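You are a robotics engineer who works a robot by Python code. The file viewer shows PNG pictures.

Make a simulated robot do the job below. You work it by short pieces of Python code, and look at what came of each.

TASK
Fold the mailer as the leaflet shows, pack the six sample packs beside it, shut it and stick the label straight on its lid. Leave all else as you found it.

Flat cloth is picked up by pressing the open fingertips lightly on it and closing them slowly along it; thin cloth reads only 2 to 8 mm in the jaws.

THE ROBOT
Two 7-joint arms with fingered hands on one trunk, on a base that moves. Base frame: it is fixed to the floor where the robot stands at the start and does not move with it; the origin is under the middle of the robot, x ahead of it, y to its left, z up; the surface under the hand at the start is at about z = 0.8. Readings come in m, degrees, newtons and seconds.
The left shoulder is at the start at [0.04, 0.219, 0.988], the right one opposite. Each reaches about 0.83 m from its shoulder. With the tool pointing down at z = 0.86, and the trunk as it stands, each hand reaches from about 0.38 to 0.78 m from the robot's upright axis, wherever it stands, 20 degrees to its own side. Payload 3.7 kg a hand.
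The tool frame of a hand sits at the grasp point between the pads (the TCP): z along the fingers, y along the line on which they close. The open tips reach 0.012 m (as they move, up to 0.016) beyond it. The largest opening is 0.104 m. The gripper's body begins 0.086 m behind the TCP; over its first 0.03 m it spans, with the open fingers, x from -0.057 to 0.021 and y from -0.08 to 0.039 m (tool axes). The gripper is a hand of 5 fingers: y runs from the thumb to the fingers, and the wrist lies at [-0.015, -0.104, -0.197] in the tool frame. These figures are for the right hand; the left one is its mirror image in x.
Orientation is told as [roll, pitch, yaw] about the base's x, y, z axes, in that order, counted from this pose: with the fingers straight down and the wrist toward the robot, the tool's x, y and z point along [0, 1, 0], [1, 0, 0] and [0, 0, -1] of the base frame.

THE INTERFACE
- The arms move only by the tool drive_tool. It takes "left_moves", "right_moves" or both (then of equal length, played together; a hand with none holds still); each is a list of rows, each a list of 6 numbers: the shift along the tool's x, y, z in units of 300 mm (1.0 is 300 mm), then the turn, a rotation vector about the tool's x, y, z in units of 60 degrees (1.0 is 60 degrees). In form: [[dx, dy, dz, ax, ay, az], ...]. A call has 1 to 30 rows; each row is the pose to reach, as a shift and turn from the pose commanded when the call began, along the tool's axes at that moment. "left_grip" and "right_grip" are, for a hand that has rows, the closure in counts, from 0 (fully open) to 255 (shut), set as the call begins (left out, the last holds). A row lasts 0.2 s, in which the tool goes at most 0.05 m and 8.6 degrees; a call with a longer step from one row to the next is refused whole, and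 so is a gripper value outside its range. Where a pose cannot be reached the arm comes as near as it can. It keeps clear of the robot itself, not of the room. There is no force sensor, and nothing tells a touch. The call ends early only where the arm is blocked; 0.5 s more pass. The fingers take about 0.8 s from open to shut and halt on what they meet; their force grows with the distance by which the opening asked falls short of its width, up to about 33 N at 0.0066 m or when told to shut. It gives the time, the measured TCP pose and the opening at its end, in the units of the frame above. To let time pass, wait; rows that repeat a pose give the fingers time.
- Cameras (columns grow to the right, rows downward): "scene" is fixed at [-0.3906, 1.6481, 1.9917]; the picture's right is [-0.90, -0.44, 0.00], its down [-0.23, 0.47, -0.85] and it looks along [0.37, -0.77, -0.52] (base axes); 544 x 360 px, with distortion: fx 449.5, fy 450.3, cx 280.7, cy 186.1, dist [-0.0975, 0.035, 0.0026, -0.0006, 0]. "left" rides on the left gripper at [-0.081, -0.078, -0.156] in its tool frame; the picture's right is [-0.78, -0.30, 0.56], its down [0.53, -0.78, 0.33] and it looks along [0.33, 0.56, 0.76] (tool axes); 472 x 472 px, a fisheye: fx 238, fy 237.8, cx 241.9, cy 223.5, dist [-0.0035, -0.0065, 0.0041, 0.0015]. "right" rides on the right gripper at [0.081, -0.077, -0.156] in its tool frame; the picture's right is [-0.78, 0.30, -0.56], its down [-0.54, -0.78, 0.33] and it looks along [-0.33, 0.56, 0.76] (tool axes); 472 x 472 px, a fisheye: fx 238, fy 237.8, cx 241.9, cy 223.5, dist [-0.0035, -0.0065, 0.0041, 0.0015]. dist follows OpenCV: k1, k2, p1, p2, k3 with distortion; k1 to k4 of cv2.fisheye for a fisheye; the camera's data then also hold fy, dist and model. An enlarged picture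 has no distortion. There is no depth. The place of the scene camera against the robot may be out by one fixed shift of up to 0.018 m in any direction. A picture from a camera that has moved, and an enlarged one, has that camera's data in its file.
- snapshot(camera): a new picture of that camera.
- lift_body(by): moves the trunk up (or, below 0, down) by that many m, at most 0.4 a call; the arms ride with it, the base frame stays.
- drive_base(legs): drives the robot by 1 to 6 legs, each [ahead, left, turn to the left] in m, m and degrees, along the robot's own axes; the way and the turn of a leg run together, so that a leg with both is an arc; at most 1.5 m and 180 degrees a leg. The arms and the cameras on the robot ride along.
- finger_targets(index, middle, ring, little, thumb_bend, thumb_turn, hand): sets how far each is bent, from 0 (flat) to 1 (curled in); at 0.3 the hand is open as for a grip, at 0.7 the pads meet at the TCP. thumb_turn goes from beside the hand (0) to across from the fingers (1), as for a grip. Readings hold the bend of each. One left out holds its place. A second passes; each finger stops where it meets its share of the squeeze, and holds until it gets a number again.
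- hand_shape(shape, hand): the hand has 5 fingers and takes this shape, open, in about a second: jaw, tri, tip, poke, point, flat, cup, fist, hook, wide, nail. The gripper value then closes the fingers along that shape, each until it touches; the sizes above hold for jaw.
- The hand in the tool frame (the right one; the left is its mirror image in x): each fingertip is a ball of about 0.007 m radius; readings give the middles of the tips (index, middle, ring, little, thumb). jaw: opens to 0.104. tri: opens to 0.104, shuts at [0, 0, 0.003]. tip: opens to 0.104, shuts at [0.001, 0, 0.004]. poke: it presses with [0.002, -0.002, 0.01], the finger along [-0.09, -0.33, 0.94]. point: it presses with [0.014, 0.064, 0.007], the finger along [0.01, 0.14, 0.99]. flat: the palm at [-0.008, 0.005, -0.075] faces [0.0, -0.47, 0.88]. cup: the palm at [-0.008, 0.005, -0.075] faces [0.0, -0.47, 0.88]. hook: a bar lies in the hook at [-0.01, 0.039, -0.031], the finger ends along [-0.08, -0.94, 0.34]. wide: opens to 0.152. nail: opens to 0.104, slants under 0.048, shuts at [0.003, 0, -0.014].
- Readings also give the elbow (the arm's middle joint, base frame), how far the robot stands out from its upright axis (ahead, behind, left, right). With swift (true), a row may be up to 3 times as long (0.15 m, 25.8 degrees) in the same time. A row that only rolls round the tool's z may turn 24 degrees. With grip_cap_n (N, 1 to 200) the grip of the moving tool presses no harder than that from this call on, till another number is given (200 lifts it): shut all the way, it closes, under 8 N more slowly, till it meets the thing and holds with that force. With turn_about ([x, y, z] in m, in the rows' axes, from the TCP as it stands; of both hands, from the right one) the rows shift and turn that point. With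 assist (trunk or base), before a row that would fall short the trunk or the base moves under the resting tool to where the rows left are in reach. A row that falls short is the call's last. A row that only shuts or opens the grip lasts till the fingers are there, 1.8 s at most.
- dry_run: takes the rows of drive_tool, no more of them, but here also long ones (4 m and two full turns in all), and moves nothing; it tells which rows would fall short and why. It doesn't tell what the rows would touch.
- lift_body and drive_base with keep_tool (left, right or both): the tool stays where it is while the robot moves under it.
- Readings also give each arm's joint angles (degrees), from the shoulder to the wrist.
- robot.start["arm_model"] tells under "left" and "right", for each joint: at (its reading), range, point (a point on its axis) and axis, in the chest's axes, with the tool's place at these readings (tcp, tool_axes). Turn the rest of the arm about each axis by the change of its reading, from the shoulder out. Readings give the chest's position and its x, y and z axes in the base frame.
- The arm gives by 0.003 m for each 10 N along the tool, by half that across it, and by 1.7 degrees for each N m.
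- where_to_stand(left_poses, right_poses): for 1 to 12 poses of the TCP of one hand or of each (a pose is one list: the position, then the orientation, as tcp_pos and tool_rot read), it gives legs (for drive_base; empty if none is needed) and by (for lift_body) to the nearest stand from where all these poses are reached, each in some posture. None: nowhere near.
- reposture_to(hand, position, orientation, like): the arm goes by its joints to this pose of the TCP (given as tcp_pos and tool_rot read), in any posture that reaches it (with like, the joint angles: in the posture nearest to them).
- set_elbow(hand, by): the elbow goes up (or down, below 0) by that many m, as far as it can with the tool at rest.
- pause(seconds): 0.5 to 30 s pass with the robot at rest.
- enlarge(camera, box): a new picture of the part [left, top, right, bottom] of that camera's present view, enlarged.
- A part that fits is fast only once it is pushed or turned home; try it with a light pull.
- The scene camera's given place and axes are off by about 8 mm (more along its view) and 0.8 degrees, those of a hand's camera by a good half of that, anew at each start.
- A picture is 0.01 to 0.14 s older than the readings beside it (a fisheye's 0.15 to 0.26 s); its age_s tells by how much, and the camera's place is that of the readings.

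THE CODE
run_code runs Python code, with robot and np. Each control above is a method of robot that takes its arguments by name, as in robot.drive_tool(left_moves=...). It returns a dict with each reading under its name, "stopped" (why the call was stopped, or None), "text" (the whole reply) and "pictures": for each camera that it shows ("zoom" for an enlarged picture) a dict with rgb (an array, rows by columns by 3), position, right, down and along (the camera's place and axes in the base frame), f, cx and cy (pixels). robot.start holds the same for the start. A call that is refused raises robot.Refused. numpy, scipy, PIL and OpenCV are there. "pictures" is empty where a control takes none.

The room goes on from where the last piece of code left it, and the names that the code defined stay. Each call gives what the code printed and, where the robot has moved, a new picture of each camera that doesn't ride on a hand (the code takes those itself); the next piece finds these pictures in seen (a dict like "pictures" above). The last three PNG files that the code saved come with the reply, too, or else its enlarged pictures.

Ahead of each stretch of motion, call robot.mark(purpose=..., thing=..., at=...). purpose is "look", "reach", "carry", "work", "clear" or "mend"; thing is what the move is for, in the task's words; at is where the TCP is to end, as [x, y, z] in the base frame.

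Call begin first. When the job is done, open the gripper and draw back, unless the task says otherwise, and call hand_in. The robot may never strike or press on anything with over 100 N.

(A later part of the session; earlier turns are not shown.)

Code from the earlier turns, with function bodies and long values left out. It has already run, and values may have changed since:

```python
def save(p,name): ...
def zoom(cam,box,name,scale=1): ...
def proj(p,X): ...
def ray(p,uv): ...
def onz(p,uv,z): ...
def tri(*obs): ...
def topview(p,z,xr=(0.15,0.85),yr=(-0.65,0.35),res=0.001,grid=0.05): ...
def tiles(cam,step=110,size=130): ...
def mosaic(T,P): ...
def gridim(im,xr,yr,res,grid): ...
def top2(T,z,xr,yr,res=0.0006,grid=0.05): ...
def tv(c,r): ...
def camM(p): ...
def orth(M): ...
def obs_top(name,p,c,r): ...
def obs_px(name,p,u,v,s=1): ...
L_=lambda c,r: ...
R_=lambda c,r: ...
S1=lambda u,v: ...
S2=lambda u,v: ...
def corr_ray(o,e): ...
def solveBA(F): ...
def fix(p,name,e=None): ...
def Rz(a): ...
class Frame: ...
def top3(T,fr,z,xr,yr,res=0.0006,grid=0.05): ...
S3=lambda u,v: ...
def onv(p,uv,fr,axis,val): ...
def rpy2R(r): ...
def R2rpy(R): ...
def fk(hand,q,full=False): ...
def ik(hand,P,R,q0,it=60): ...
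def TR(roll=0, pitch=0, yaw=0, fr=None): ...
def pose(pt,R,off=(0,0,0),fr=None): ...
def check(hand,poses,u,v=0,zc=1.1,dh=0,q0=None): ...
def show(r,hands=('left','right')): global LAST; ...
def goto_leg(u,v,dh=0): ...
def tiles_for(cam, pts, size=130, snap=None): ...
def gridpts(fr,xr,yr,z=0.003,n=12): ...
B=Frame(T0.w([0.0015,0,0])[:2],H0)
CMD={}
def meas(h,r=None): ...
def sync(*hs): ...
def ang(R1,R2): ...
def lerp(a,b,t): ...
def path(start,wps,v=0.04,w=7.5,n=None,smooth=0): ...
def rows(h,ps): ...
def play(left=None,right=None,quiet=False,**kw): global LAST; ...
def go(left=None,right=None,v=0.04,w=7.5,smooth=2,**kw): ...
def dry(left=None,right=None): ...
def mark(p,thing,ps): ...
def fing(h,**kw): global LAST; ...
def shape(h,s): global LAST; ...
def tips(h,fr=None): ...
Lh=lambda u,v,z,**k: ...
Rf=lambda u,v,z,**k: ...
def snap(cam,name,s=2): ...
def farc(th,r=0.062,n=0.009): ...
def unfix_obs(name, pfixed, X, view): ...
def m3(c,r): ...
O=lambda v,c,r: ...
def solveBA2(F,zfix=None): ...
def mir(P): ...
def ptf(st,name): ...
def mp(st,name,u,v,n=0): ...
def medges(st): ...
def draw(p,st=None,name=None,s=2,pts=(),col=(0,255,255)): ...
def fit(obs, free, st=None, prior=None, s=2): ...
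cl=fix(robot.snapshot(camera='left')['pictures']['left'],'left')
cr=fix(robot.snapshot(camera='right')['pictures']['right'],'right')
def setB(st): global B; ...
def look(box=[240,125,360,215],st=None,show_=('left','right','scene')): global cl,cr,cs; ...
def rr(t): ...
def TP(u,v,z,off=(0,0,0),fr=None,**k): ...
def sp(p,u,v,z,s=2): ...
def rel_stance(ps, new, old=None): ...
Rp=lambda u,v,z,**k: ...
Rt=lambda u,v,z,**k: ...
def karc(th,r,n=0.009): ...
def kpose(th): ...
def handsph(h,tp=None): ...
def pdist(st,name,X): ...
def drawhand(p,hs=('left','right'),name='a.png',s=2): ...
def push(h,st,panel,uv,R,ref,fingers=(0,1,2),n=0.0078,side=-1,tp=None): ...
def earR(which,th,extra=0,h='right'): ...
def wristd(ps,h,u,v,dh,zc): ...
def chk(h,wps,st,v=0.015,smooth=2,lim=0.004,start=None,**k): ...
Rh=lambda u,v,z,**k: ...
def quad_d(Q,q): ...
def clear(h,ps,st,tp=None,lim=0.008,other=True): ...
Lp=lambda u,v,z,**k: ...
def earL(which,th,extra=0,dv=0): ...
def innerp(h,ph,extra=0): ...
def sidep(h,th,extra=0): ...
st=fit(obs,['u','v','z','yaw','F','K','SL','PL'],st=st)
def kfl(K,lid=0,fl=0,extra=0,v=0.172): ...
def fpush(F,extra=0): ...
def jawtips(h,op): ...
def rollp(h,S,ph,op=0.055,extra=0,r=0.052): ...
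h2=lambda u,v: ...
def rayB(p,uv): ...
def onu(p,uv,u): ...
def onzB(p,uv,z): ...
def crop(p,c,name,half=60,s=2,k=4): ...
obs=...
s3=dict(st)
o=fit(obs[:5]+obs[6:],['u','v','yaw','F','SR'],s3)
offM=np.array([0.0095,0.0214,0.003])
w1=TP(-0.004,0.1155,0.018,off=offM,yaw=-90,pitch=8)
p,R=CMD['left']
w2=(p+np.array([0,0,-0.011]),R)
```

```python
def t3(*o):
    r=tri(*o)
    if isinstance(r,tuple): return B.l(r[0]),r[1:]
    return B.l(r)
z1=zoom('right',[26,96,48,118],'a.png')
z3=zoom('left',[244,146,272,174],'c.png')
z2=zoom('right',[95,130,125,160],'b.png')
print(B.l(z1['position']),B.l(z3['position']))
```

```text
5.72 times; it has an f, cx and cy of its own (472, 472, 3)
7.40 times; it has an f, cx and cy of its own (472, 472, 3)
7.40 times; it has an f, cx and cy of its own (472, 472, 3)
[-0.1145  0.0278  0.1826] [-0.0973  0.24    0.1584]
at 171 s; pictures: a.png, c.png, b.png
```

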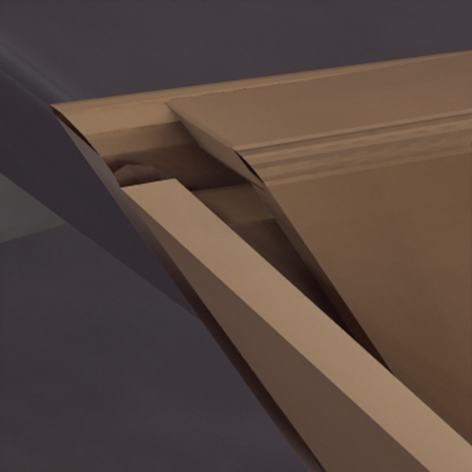

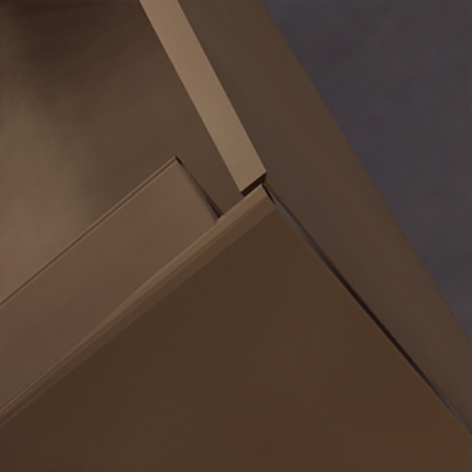

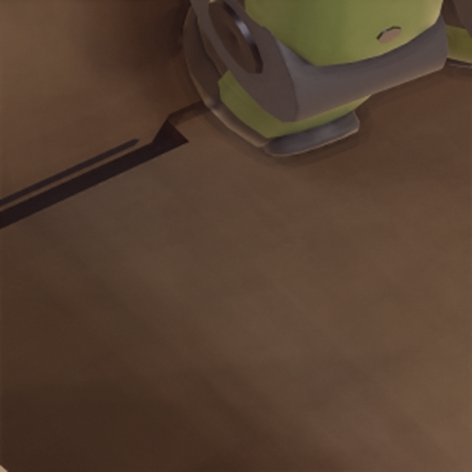

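```python
np.set_printoptions(precision=4,suppress=True)
print('spine inner',t3((z1,(232,148)),(z3,(175,161))))
print('outer ridge',t3((z1,(52,106)),(z3,(261,185))))
print('F inner',t3((z1,(175,179)),(z3,(241,193))))
print('F outer',t3((z1,(120,187)),(z3,(266,174))))
d=lambda a:(2*a[0],2*a[1])
si=t3((z1,(232,148)),(z3,(175,161)))
si=si[0] if isinstance(si,tuple) else si
print('spine outer end',onu(z1,d((167,103)),si[0]), onu(z3,d((215,220)),si[0]))
print('slot inner corner',onzB(z2,d((188,141)),0.004),'wall step',onu(z2,d((168,118)),-0.0275),'tab corner',onu(z2,d((152,143)),-0.0305))
print('slot end line',onzB(z2,d((168,121)),0.004))
```

```text
spine inner (array([-0.0828,  0.1237,  0.0861]), ([0.0034, 0.0034],))
outer ridge (array([-0.0871,  0.1295,  0.0837]), ([0.0033, 0.0033],))
F inner (array([-0.0852,  0.1263,  0.0821]), ([0.0033, 0.0033],))
F outer (array([-0.0875,  0.1263,  0.0821]), ([0.0033, 0.0033],))
spine outer end [-0.0828  0.1406  0.0714] [-0.0828  0.149   0.0976]
slot inner corner [-0.034   0.1226  0.004 ] wall step [-0.0275  0.1327 -0.0097] tab corner [-0.0305  0.1315 -0.0102]
slot end line [-0.0339  0.125   0.004 ]
at 171 s; pictures: none, as the robot has not moved
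```

```python
za=zoom('right',[258,312,304,358],'a.png')
zb=zoom('right',[325,365,375,415],'b.png')
zc=zoom('right',[66,128,116,178],'c.png')
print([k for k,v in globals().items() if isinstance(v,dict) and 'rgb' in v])
```

```text
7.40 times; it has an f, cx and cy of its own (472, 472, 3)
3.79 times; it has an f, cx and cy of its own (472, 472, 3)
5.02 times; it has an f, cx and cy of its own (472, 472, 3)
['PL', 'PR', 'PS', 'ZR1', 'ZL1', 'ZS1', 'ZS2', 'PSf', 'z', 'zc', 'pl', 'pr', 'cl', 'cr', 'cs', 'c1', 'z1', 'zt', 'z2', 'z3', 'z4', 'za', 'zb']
at 171 s; pictures: a.png, b.png, c.png
```

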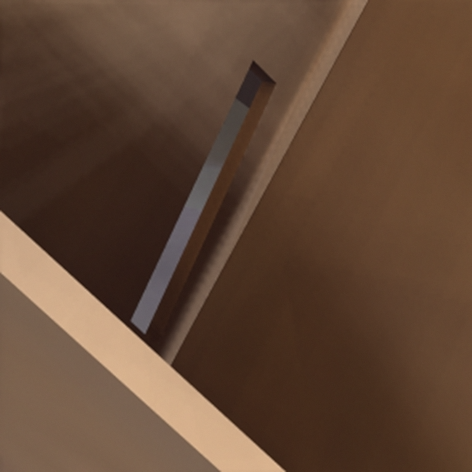

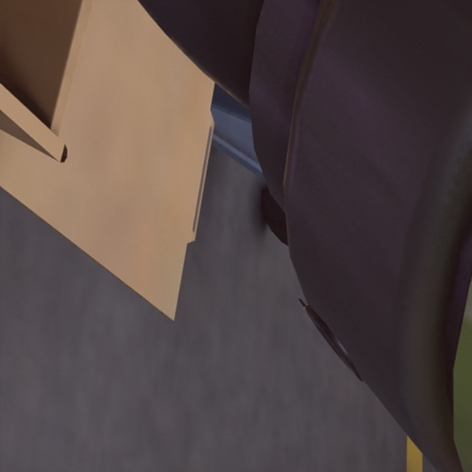

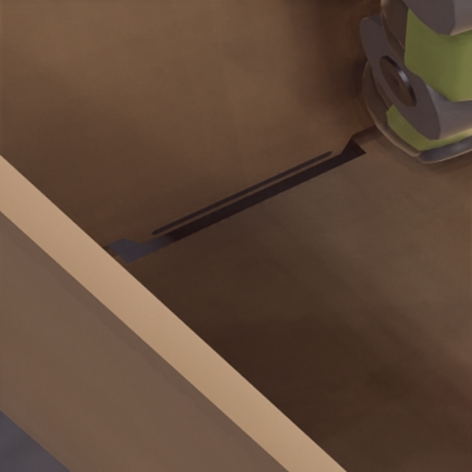

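```python
p,R=CMD['left']
w2=(p+np.array([0,0,-0.003]),R)
mark('work','mailer: seat left tabs',w2)
go(left=[w2],v=0.001,w=3,grip_cap_n=6)
print(tips('left',B)); print(B.l(meas('left')[0])-B.l(CMD['left'][0]))
z1=zoom('right',[22,90,58,126],'a.png')
z2=zoom('right',[66,128,116,178],'b.png')
z3=zoom('left',[170,130,290,250],'c.png')
```

```text
t 172.6 stopped: None | base [-0.2027, -0.0808, -13.9] chest z 1.1296
  left tcp(T) [-0.0954  0.1219  0.0163] rpy(T) [  0.6  -8.6 -97.5] w 0.006 fingers q [ 55  40 -57  80 104 -72 -67] elb [-0.31  0.41  0.19]
   off cmd(T) [-0.001   0.0002  0.0123] 0.9 deg
[[-0.0226  0.1195  0.0138]
 [-0.0011  0.1204  0.0159]
 [ 0.0149  0.1205  0.0185]
 [ 0.0295  0.1006  0.0348]
 [-0.0147  0.1385  0.02  ]]
[-0.001   0.0001  0.0123]
3.58 times; it has an f, cx and cy of its own (472, 472, 3)
5.02 times; it has an f, cx and cy of its own (472, 472, 3)
3.63 times; it has an f, cx and cy of its own (472, 472, 3)
at 173 s; pictures: scene, a.png, b.png, c.png
```

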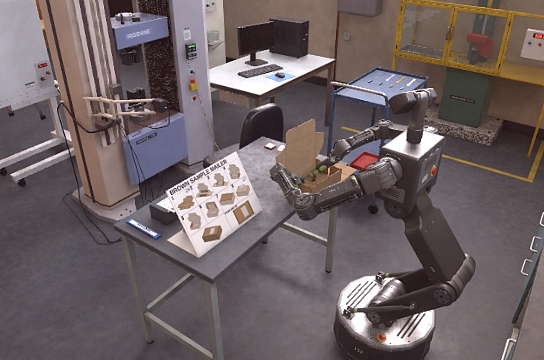

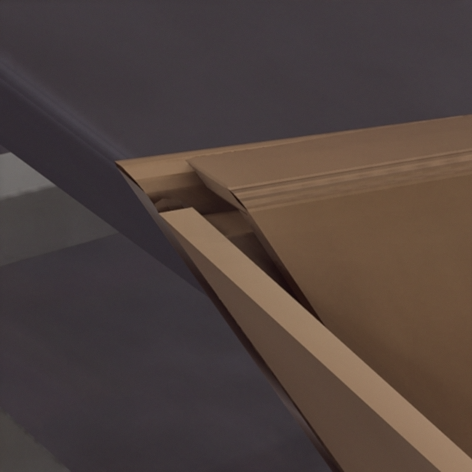

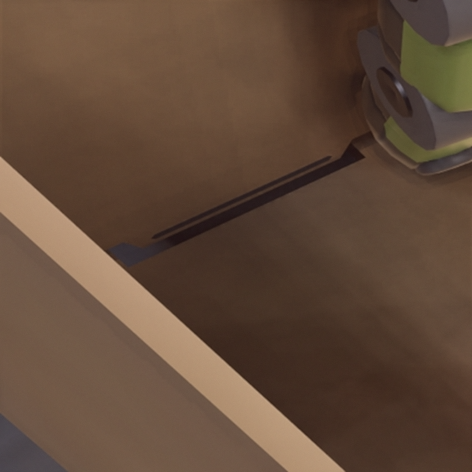

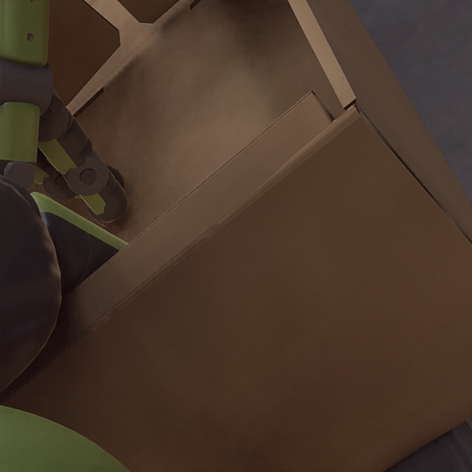

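```python
for nm,c in [('slot far inner',(253,61)),('slot far outer',(275,84)),('slot near inner',(131,321)),('ear bottom a',(367,0)),('ear bottom b',(174,366)),('crease a',(322,60)),('crease b',(200,280))]:
    print(nm,onzB(za,d(c),0.004))
for nm,c in [('wing corner',(174,320)),('tab root',(187,244)),('tab tip',(196,240)),('caps a',(194,231)),('caps b',(211,126)),('tab tip b',(214,122))]:
    print(nm,onzB(zb,d(c),0.004))
zd=zoom('right',[295,378,345,412],'a.png')
ze=zoom('right',[340,370,362,400],'b.png')
zs=zoom('scene',[325,150,355,180],'c.png')
```

```text
slot far inner [-0.0346 -0.1132  0.004 ]
slot far outer [-0.0347 -0.1176  0.004 ]
slot near inner [-0.068  -0.1132  0.004 ]
ear bottom a [-0.0171 -0.1253  0.004 ]
ear bottom b [-0.0684 -0.1212  0.004 ]
crease a [-0.0278 -0.1227  0.004 ]
crease b [-0.0591 -0.1196  0.004 ]
wing corner [-0.0834 -0.2809  0.004 ]
tab root [-0.0673 -0.2808  0.004 ]
tab tip [-0.065  -0.2843  0.004 ]
caps a [-0.0636 -0.2828  0.004 ]
caps b [-0.039  -0.2824  0.004 ]
tab tip b [-0.0375 -0.2834  0.004 ]
5.74 times; it has an f, cx and cy of its own (472, 472, 3)
7.07 times; it has an f, cx and cy of its own (472, 472, 3)
11.92 times; it has an f, cx and cy of its own (358, 544, 3)
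at 173 s; pictures: a.png, b.png, c.png
```

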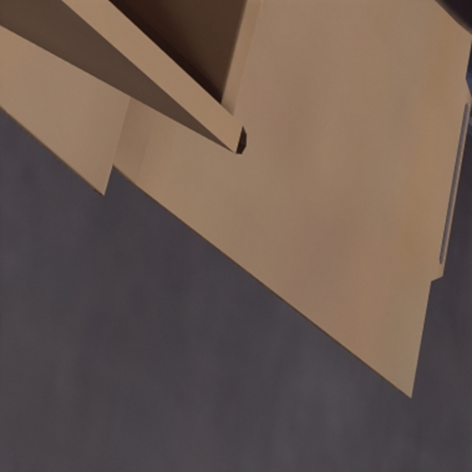

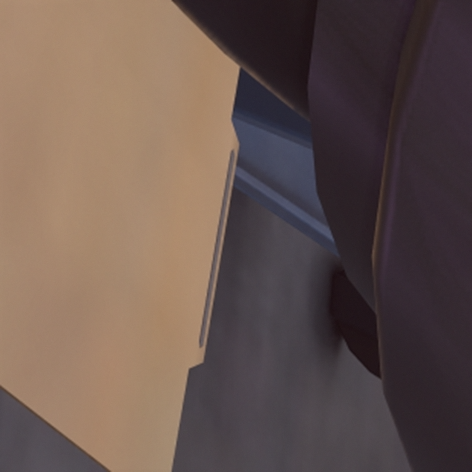

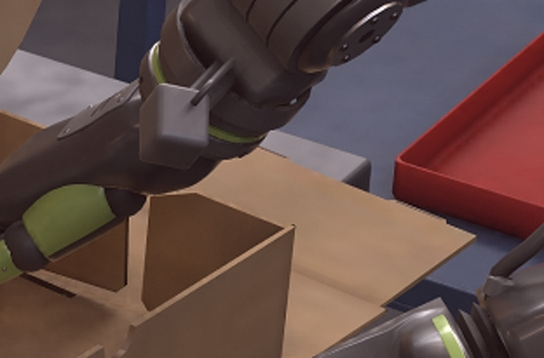

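```python
p,R=meas('left'); R=CMD['left'][1]
w2=(p+np.array([0,0,0.004])+B.R@np.array([0,-0.002,0]),R)
mark('clear','mailer: left wall',w2)
fing('left',index=0.55,middle=0.55,ring=0.55,thumb_bend=0.68)
print(tips('left',B))
z2=zoom('right',[66,128,116,178],'a.png')
go(left=[w2],v=0.006,w=3)
print(tips('left',B)); print(B.l(meas('left')[0])-B.l(CMD['left'][0]))
z1=zoom('right',[22,90,58,126],'b.png')
z3=zoom('right',[66,128,116,178],'c.png')
```

```text
left bend [0.55, 0.56, 0.56, 0.47, 0.62, 1.0] 
 [[-0.0081  0.0247  0.0047]
 [ 0.0141  0.0253  0.0039]
 [ 0.0304  0.0254  0.0008]
 [ 0.0444  0.0397 -0.0135]
 [ 0.001  -0.014   0.001 ]] None
[[-0.0229  0.1115  0.0101]
 [-0.0007  0.111   0.0112]
 [ 0.0156  0.1113  0.0144]
 [ 0.0294  0.0992  0.0308]
 [-0.0137  0.1503  0.0082]]
5.02 times; it has an f, cx and cy of its own (472, 472, 3)
t 175.1 stopped: None | base [-0.2027, -0.0808, -13.9] chest z 1.1292
  left tcp(T) [-0.0971  0.1227  0.021 ] rpy(T) [ -0.2  -8.1 -97.1] w 0.0315 fingers q [ 55  40 -57  81 104 -72 -65] elb [-0.31  0.41  0.19]
   off cmd(T) [-0.0014  0.0028  0.0007] 0.2 deg
[[-0.023   0.1122  0.0189]
 [-0.0021  0.1107  0.0203]
 [ 0.0143  0.1116  0.023 ]
 [ 0.0282  0.1005  0.0398]
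 [-0.0147  0.1581  0.0146]]
[-0.0018  0.0026  0.0007]
3.58 times; it has an f, cx and cy of its own (472, 472, 3)
5.02 times; it has an f, cx and cy of its own (472, 472, 3)
at 175 s; pictures: scene, a.png, b.png, c.png
```

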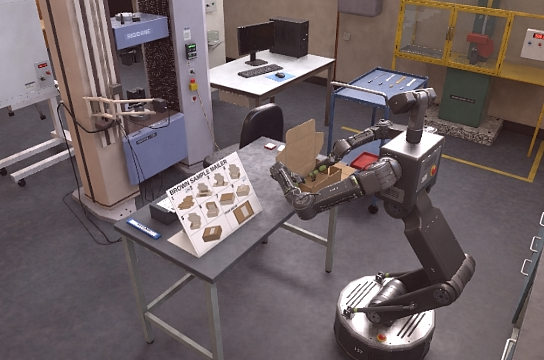

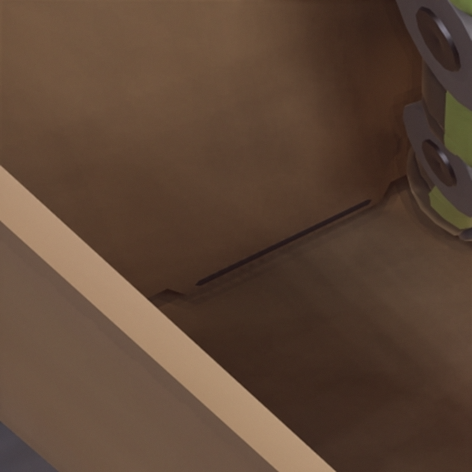

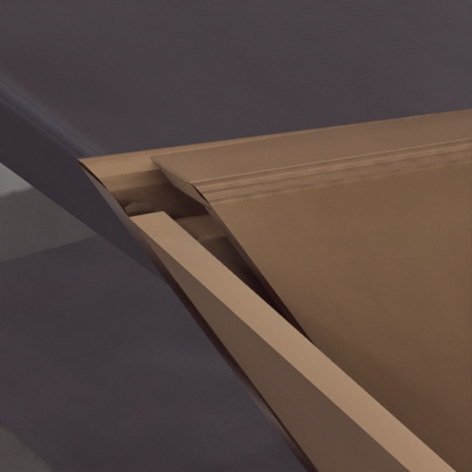

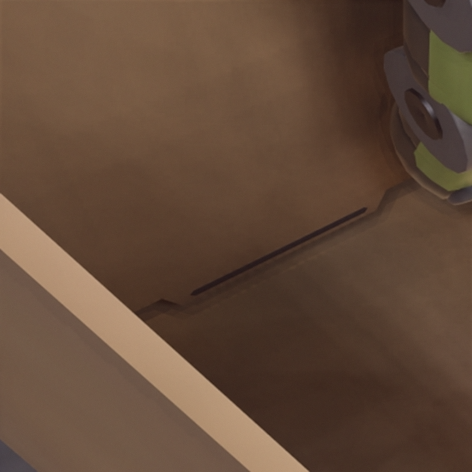

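```python
from PIL import Image
im=Image.fromarray(np.asarray(zc['rgb']).astype('uint8'))
def up(box,k): 
    a=np.asarray(im.crop(box).resize(((box[2]-box[0])*k,(box[3]-box[1])*k),Image.LANCZOS)).astype(float)
    return np.clip((a-15)*2.2,0,255).astype('uint8')
A=up((95,215,185,275),10); Bm=up((295,120,385,180),10)
Image.fromarray(A).save('a.png'); Image.fromarray(Bm).save('b.png')
print(B.l(zc['position']))
```

```text
[-0.1145  0.0278  0.1826]
at 175 s; pictures: a.png, b.png
```

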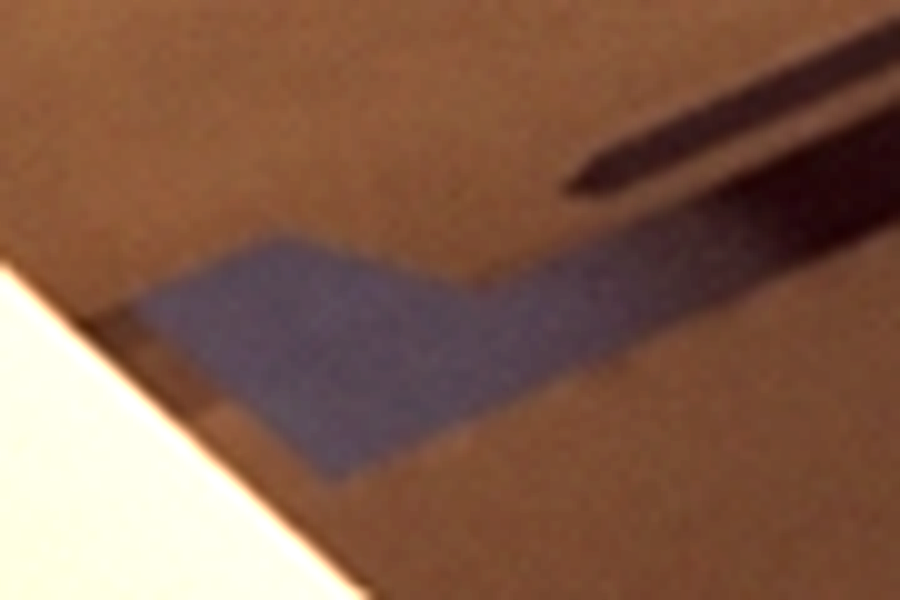

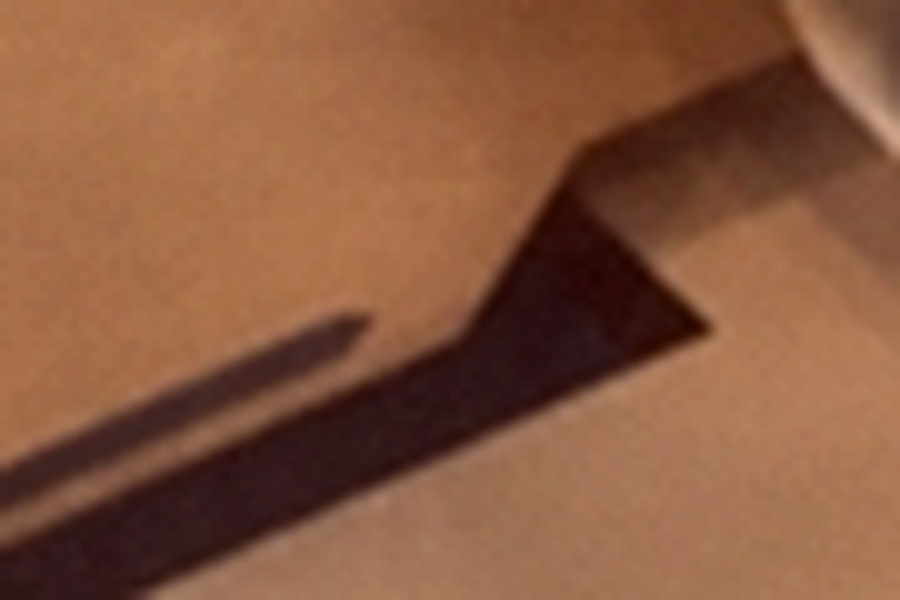

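```python
fa=lambda x,y:(2*(95+x/10-0.5),2*(215+y/10-0.5)); fb=lambda x,y:(2*(295+x/10-0.5),2*(120+y/10-0.5))
P={}
for nm,a,b in [('slot',(335,488),(713,328)),('tip',(480,293),(468,335)),('root',(283,232),(583,148)),('caps',(560,192),(378,318))]:
    A_=onzB(zc,fa(*a),0.004);B_=onzB(zc,fb(*b),0.004); P[nm]=(A_+B_)/2
    print(nm,A_*1000,B_*1000,(A_+B_)/2*1000,np.linalg.norm(A_-B_)*1000)
c=B.l(zc['position'])
for nm in ['tip','root','caps']:
    dv=P[nm]-c; t=(P['slot'][0]-c[0])/dv[0]; X=c+t*dv
    print(nm,'h',(X[2]-0.004)*1000,'g',(X[1]-P['slot'][1])*1000)
```

```text
slot [-67.4502 122.6544   4.    ] [-33.9026 122.6626   4.    ] [-50.6764 122.6585   4.    ] 33.5476090523384
tip [-64.4364 124.0191   4.    ] [-36.5787 123.9265   4.    ] [-50.5076 123.9728   4.    ] 27.857855667394695
root [-65.542  125.6388   4.    ] [-33.3364 125.5217   4.    ] [-49.4392 125.5802   4.    ] 32.20582154545651
caps [-62.812  124.7113   4.    ] [-37.3392 124.6148   4.    ] [-50.0756 124.6631   4.    ] 25.473048699407215
tip h 0.471176394799825 g 1.0606713775771215
root h 3.3961068619138315 g 1.0630437854567827
caps h 1.6655000133273292 g 1.1016047121250594
at 175 s; pictures: none, as the robot has not moved
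```

```python
za=zoom('right',[195,20,255,80],'a.png')
zb=zoom('left',[140,75,260,195],'b.png')
zs=zoom('scene',[280,140,350,200],'c.png')
print(B.l(zb['position']))
```

```text
4.04 times; it has an f, cx and cy of its own (472, 472, 3)
2.99 times; it has an f, cx and cy of its own (472, 472, 3)
5.96 times; it has an f, cx and cy of its own (358, 544, 3)
[-0.0969  0.2371  0.1648]
at 175 s; pictures: a.png, b.png, c.png
```

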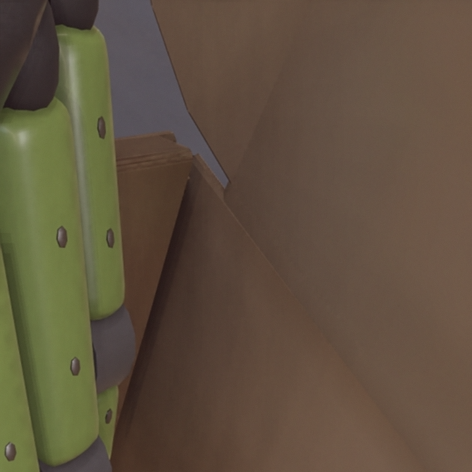

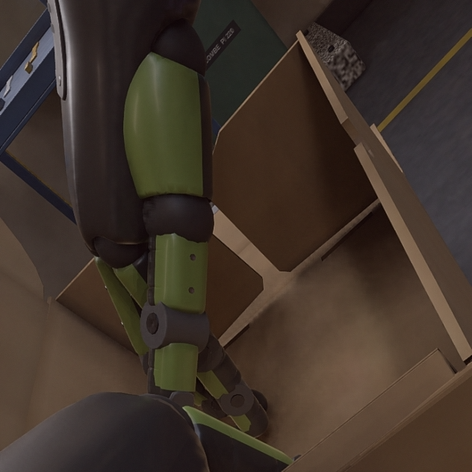

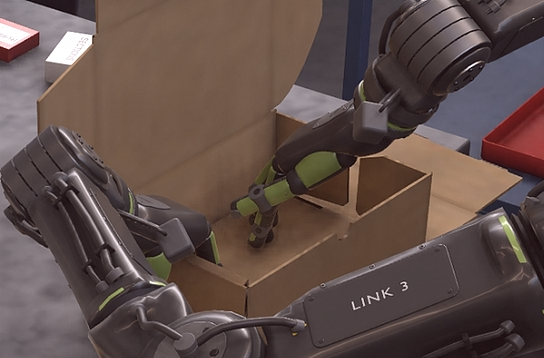

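```python
look(show_=())
obs=[(za,d((200,156)),'K',0.1595,0.1255),(za,d((226,190)),'K',0.1595,0.118),(za,d((172,134)),'SL',0.0825,0.207),
     (zb,d((56,299)),'K',0.1595,-0.1255),(zb,d((301,33)),'F',-0.159,-0.1255),
     (z1,d((80,160)),'SL',-0.0825,0.207),(z1,d((146,213)),'F',-0.159,0.1255),
     (zb,d((466,358)),'F',-0.159,0.1255),(zb,d((344,120)),'F',-0.159,-0.011),(zb,d((360,146)),'F',-0.159,0.011),
     (zb,d((289,272)),'eFR',-0.0845,-0.2),(zb,d((215,135)),'eFR',-0.1535,-0.178),(zb,d((221,345)),'eKR',0.0845,-0.16)]
s3=dict(st); s3['z']=0.003
o=fit(obs[:-1],['u','v','yaw','F','K','z','eFR'],s3)
draw(zb,o,'a.png'); draw(zs,o,'b.png'); draw(cr,o,'c.png')
```

```text
{'u': '-0.1014+-0.0006', 'v': '-0.0159+-0.0005', 'yaw': '-5.7+-0.2', 'F': '90.6+-0.5', 'K': '90.7+-0.7', 'z': '0.0044+-0.0004', 'eFR': '80.2+-1.6'}
res mm [2.8 2.2 4.5 1.2 3.5 2.2 2.5 5.  1.6 0.9 1.3 3. ]
at 175 s; pictures: a.png, b.png, c.png
```

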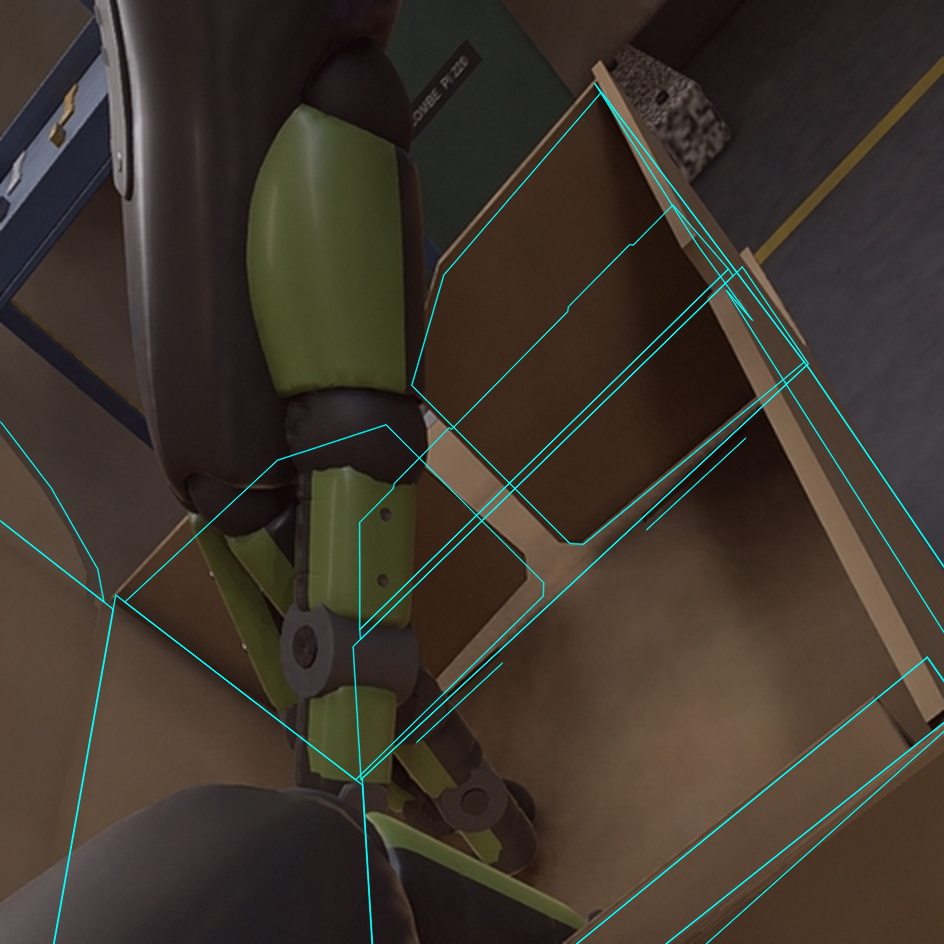

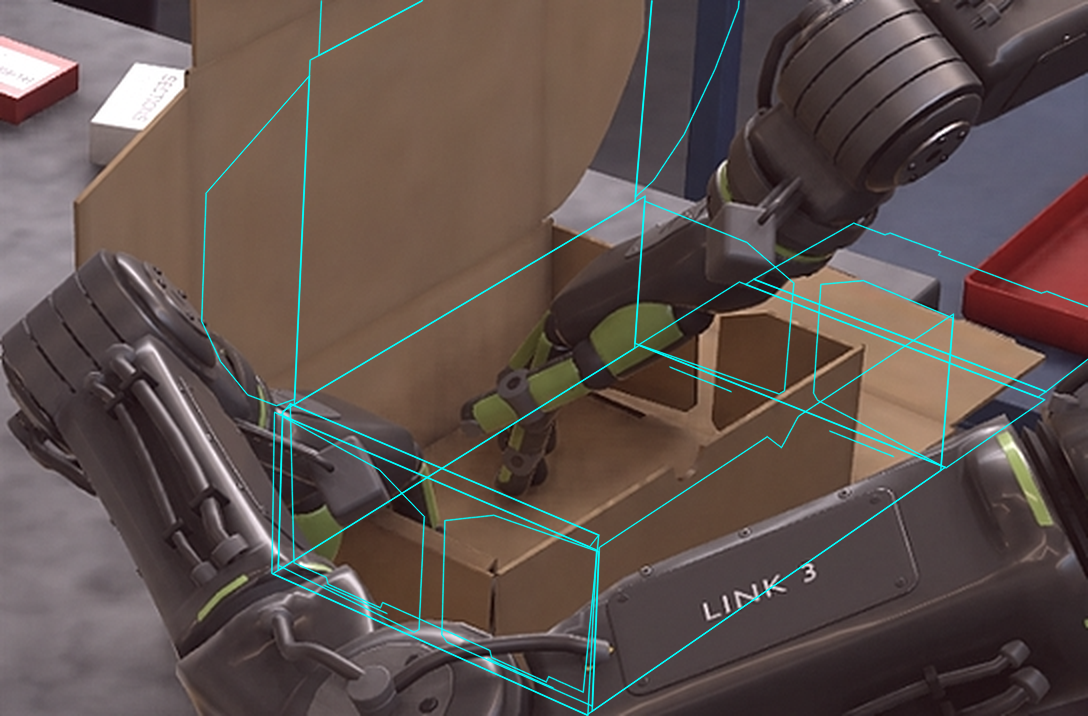

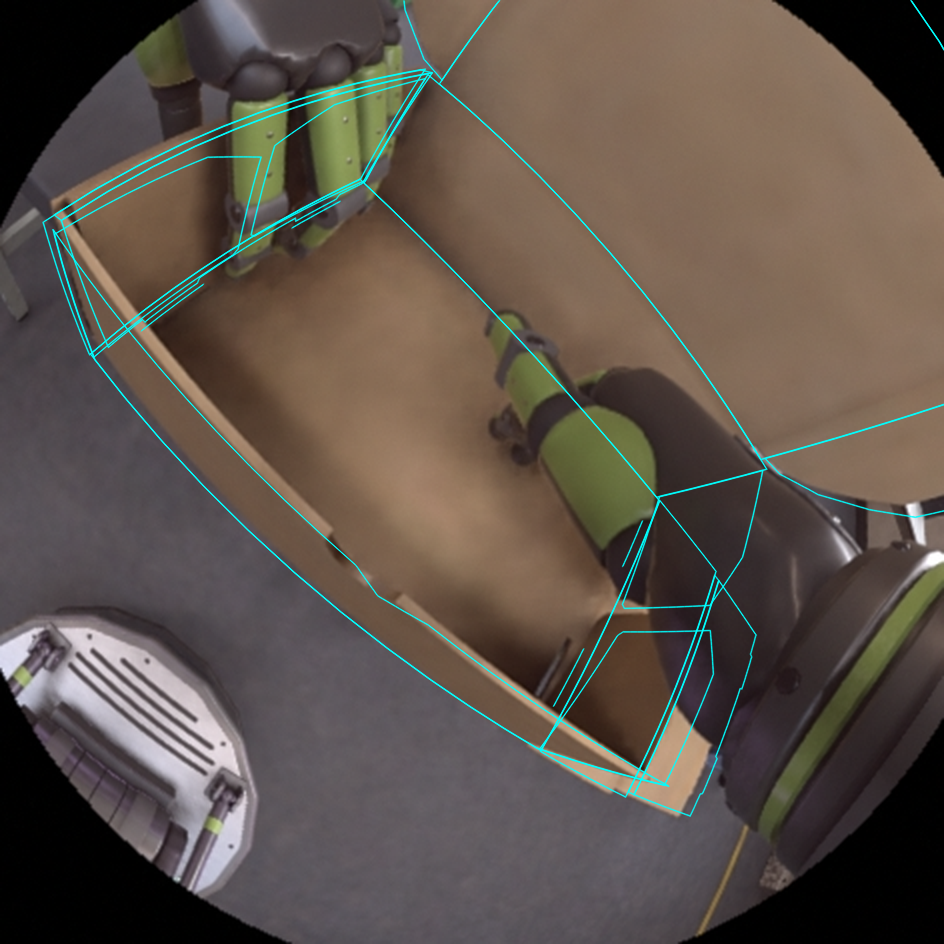

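```python
zbf=fix(zb,'left'); zaf=fix(za,'right'); zsf=fix(zs,'scene'); z1f=fix(z1,'right')
obs=[(zaf,d((200,156)),'K',0.1595,0.1255),(zaf,d((172,134)),'SL',0.0825,0.207),
     (zbf,d((56,299)),'K',0.1595,-0.1255),(zbf,d((301,33)),'F',-0.159,-0.1255),
     (z1f,d((80,160)),'SL',-0.0825,0.207),(z1f,d((146,213)),'F',-0.159,0.1255),
     (zbf,d((466,358)),'F',-0.159,0.1255),
     (zbf,d((286,272)),'eFR',-0.0845,-0.2),(zbf,d((217,133)),'eFR',-0.1535,-0.178),(zbf,d((263,288)),'eKR',0.0845,-0.2),
     (zsf,d((276,110)),'K',0.1595,-0.1255),(zsf,d((432,173)),'F',-0.159,-0.1255),(zsf,d((247,286)),'F',-0.159,0.1255),(zsf,d((346,205)),'eKR',0.0845,-0.2),
     (cr,(680,816),'IR',-0.0755,-0.289),(cr,(612,793),'SR',-0.0825,-0.207),(cr,(527,748),'base',-0.082,-0.129)]
s3=dict(st); s3['z']=0.002
o=fit(obs,['u','v','yaw','F','K','z','eFR','eKR'],s3)
draw(zbf,o,'a.png'); draw(zsf,o,'b.png'); draw(cr,o,'c.png')
```

```text
{'u': '-0.0981+-0.0004', 'v': '-0.0104+-0.0004', 'yaw': '-7.1+-0.1', 'F': '89.0+-0.4', 'K': '87.9+-0.6', 'z': '0.0025+-0.0003', 'eFR': '80.6+-1.5', 'eKR': '83.3+-1.4'}
res mm [0.9 0.8 3.5 2.9 1.1 1.5 2.2 0.9 1.3 3.  2.4 2.1 3.2 2.1 1.9 2.  2.1]
at 175 s; pictures: a.png, b.png, c.png
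```

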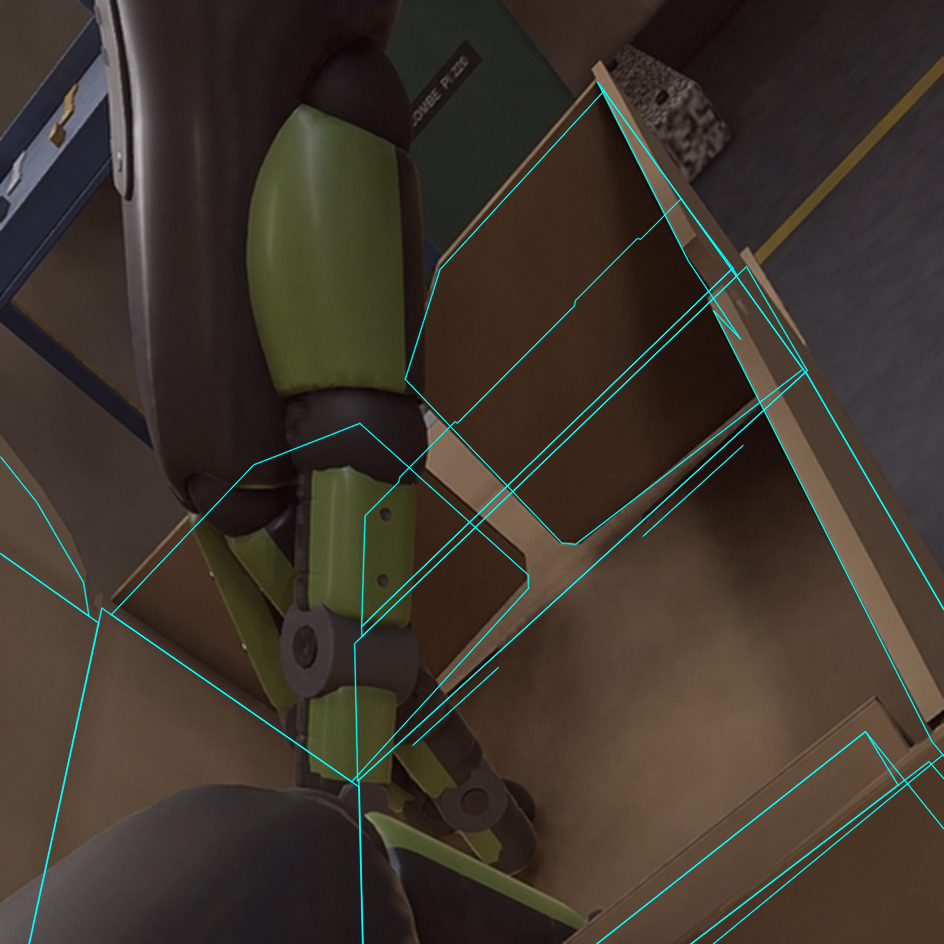

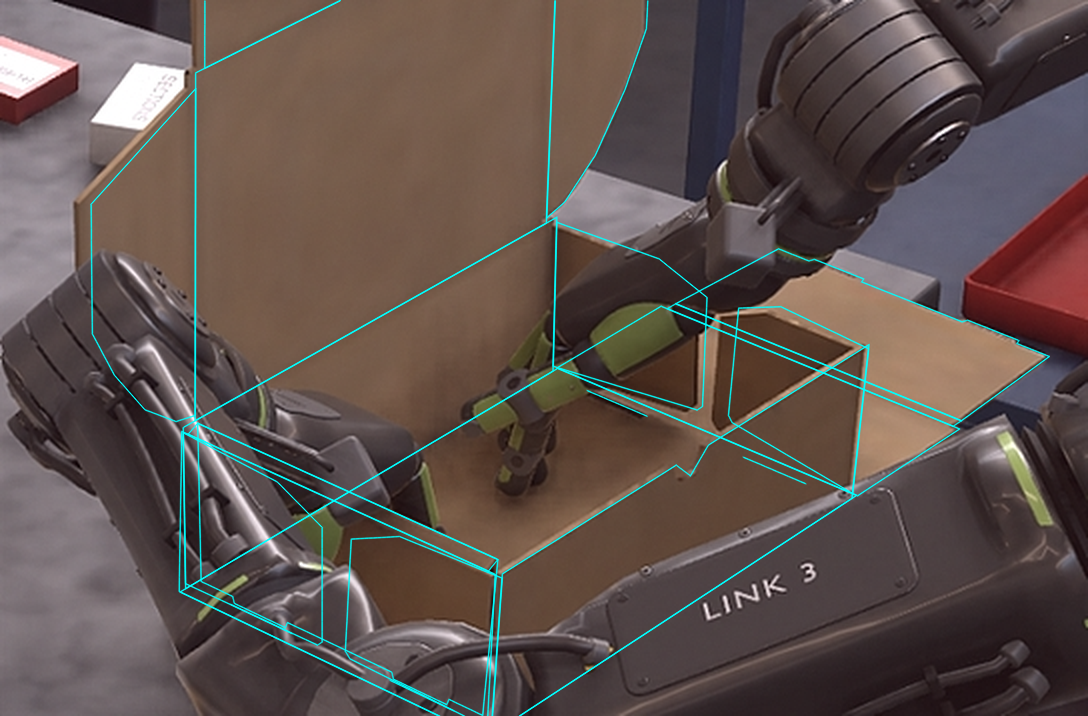

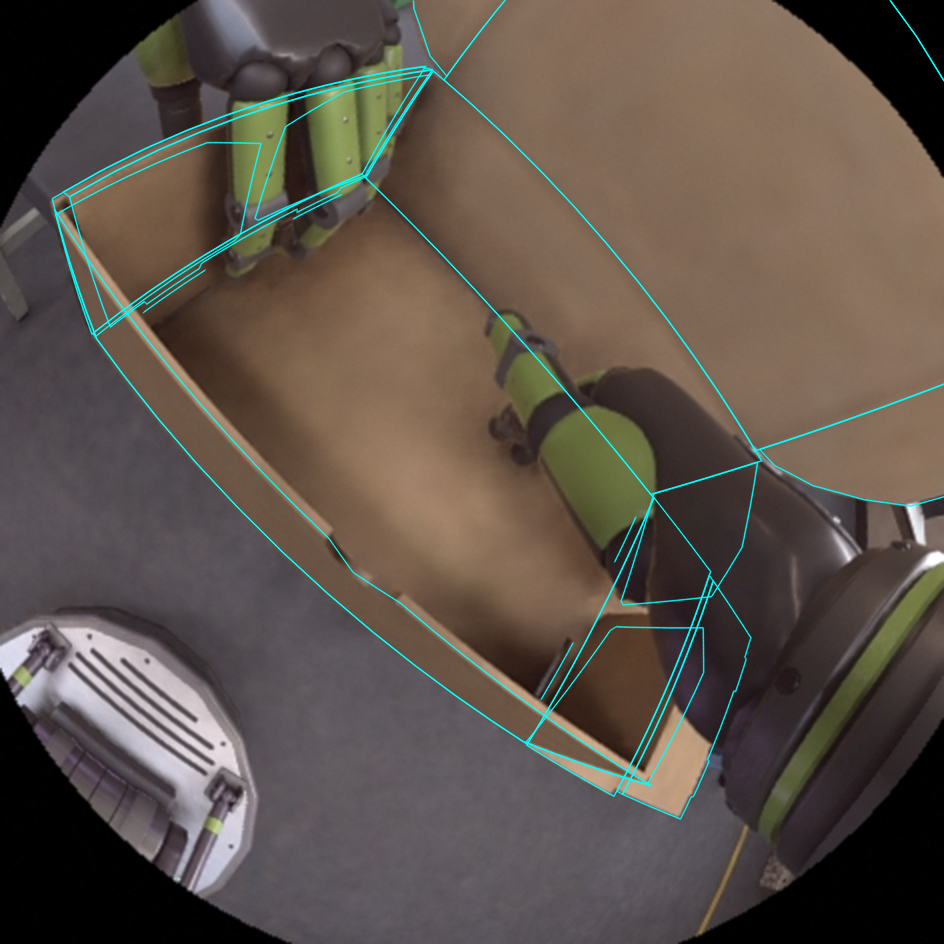

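```python
st.update(u=o['u'],v=o['v'],yaw=o['yaw'],F=90,K=87.5,eFR=87,eKR=86); setB(st)
p,R=meas('right'); tr=tips('right',B); print(tr, B.l(p))
TPR=np.array([R.T@(B.w(t)-p) for t in tr]); print(TPR)
NO=(TPR[0]+TPR[1])/2; print('notch',NO)
kw=dict(off=NO,yaw=45,pitch=-5)
r0=TP(0.02,-0.045,0.05,off=NO,yaw=15,pitch=-8)
r1=TP(0.022,-0.065,0.105,off=NO,yaw=28,pitch=-6)
r2=TP(0.03,-0.128,0.105,**kw)
r3=TP(0.034,-0.1288,0.085,**kw)
for ps in (r2,r3): print(np.array([B.l(ps[0]+ps[1]@t) for t in TPR]))
print(chk('right',[r0,r1,r2,r3],st))
dry(right=[r0,r1,r2,r3])
```

```text
[[ 0.0216 -0.0251  0.011 ]
 [ 0.0258 -0.0408  0.0082]
 [ 0.0314 -0.0569  0.0137]
 [ 0.0339 -0.076   0.032 ]
 [ 0.0164  0.0097  0.061 ]] [-0.0333 -0.0439  0.0195]
[[ 0.0056  0.0583  0.0027]
 [-0.0106  0.0591  0.0055]
 [-0.0276  0.0603 -0.0001]
 [-0.0468  0.0565 -0.0181]
 [ 0.0406  0.0563 -0.0474]]
notch [-0.0025  0.0587  0.0041]
[[ 0.0241 -0.1225  0.1064]
 [ 0.0359 -0.1335  0.1036]
 [ 0.0491 -0.1444  0.109 ]
 [ 0.0611 -0.1595  0.1273]
 [ 0.001  -0.096   0.1565]]
[[ 0.0281 -0.1233  0.0864]
 [ 0.0399 -0.1343  0.0836]
 [ 0.0531 -0.1452  0.089 ]
 [ 0.0651 -0.1603  0.1073]
 [ 0.005  -0.0968  0.1365]]
0 [-0.037 -0.049  0.024] ['base~f1 1', 'table~f1 3']
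13 [-0.009 -0.168  0.094] ['eKR~f1 2']
None
every row is in reach
right fingertips at the last pose, as now bent (base frame): [[0.276, -0.316, 0.89], [0.284, -0.332, 0.887], [0.294, -0.344, 0.893], [0.301, -0.363, 0.911], [0.262, -0.285, 0.94]]
at 175 s; pictures: scene
```

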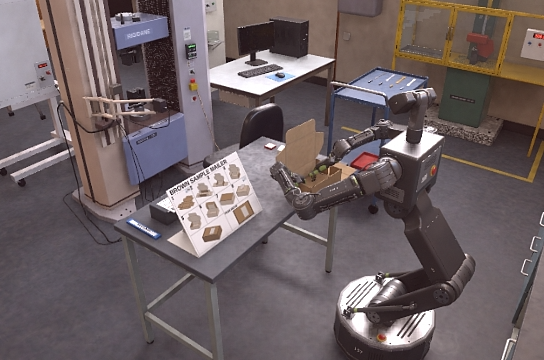

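```python
mark('work','mailer: seat left tabs',CMD['left'])
fing('left',index=0.66,middle=0.66,ring=0.66,thumb_bend=0.85)
print(tips('left',B))
mark('reach','mailer: right rear ear',r3)
go(right=[r0,r1,r2,r3],v=0.03,w=7)
print(tips('right',B)); print(tips('left',B))
look()
```

```text
left bend [0.6, 0.6, 0.61, 0.47, 0.81, 1.0] 
 [[-0.0071  0.019   0.0057]
 [ 0.0111  0.0187  0.005 ]
 [ 0.0287  0.0192  0.0011]
 [ 0.0435  0.0389 -0.0123]
 [-0.0005 -0.0009 -0.0021]] None
[[-0.0225  0.1136  0.0169]
 [-0.0043  0.114   0.0175]
 [ 0.0133  0.1141  0.0214]
 [ 0.0282  0.0965  0.0374]
 [-0.0159  0.1344  0.0218]]
t 179.0 stopped: None | base [-0.2027, -0.0808, -13.9] chest z 1.1314
  right tcp(T) [-0.1288 -0.1768  0.0965] rpy(T) [ 0.1  5.1 37.5] w 0.0455 fingers q [ 78  52 -80 108  76 -62  15] elb [-0.39 -0.46  0.29]
   off cmd(T) [-0.0011 -0.0007  0.0023] 0.4 deg
[[ 0.0269 -0.1246  0.089 ]
 [ 0.0404 -0.1353  0.0875]
 [ 0.0523 -0.1464  0.0912]
 [ 0.0642 -0.1616  0.1094]
 [ 0.0046 -0.0978  0.1388]]
[[-0.0223  0.1103  0.019 ]
 [-0.0048  0.1109  0.0186]
 [ 0.0138  0.1115  0.0231]
 [ 0.0287  0.0939  0.0391]
 [-0.0154  0.1318  0.0235]]
at 179 s; pictures: scene, a.png, b.png, c.png
```

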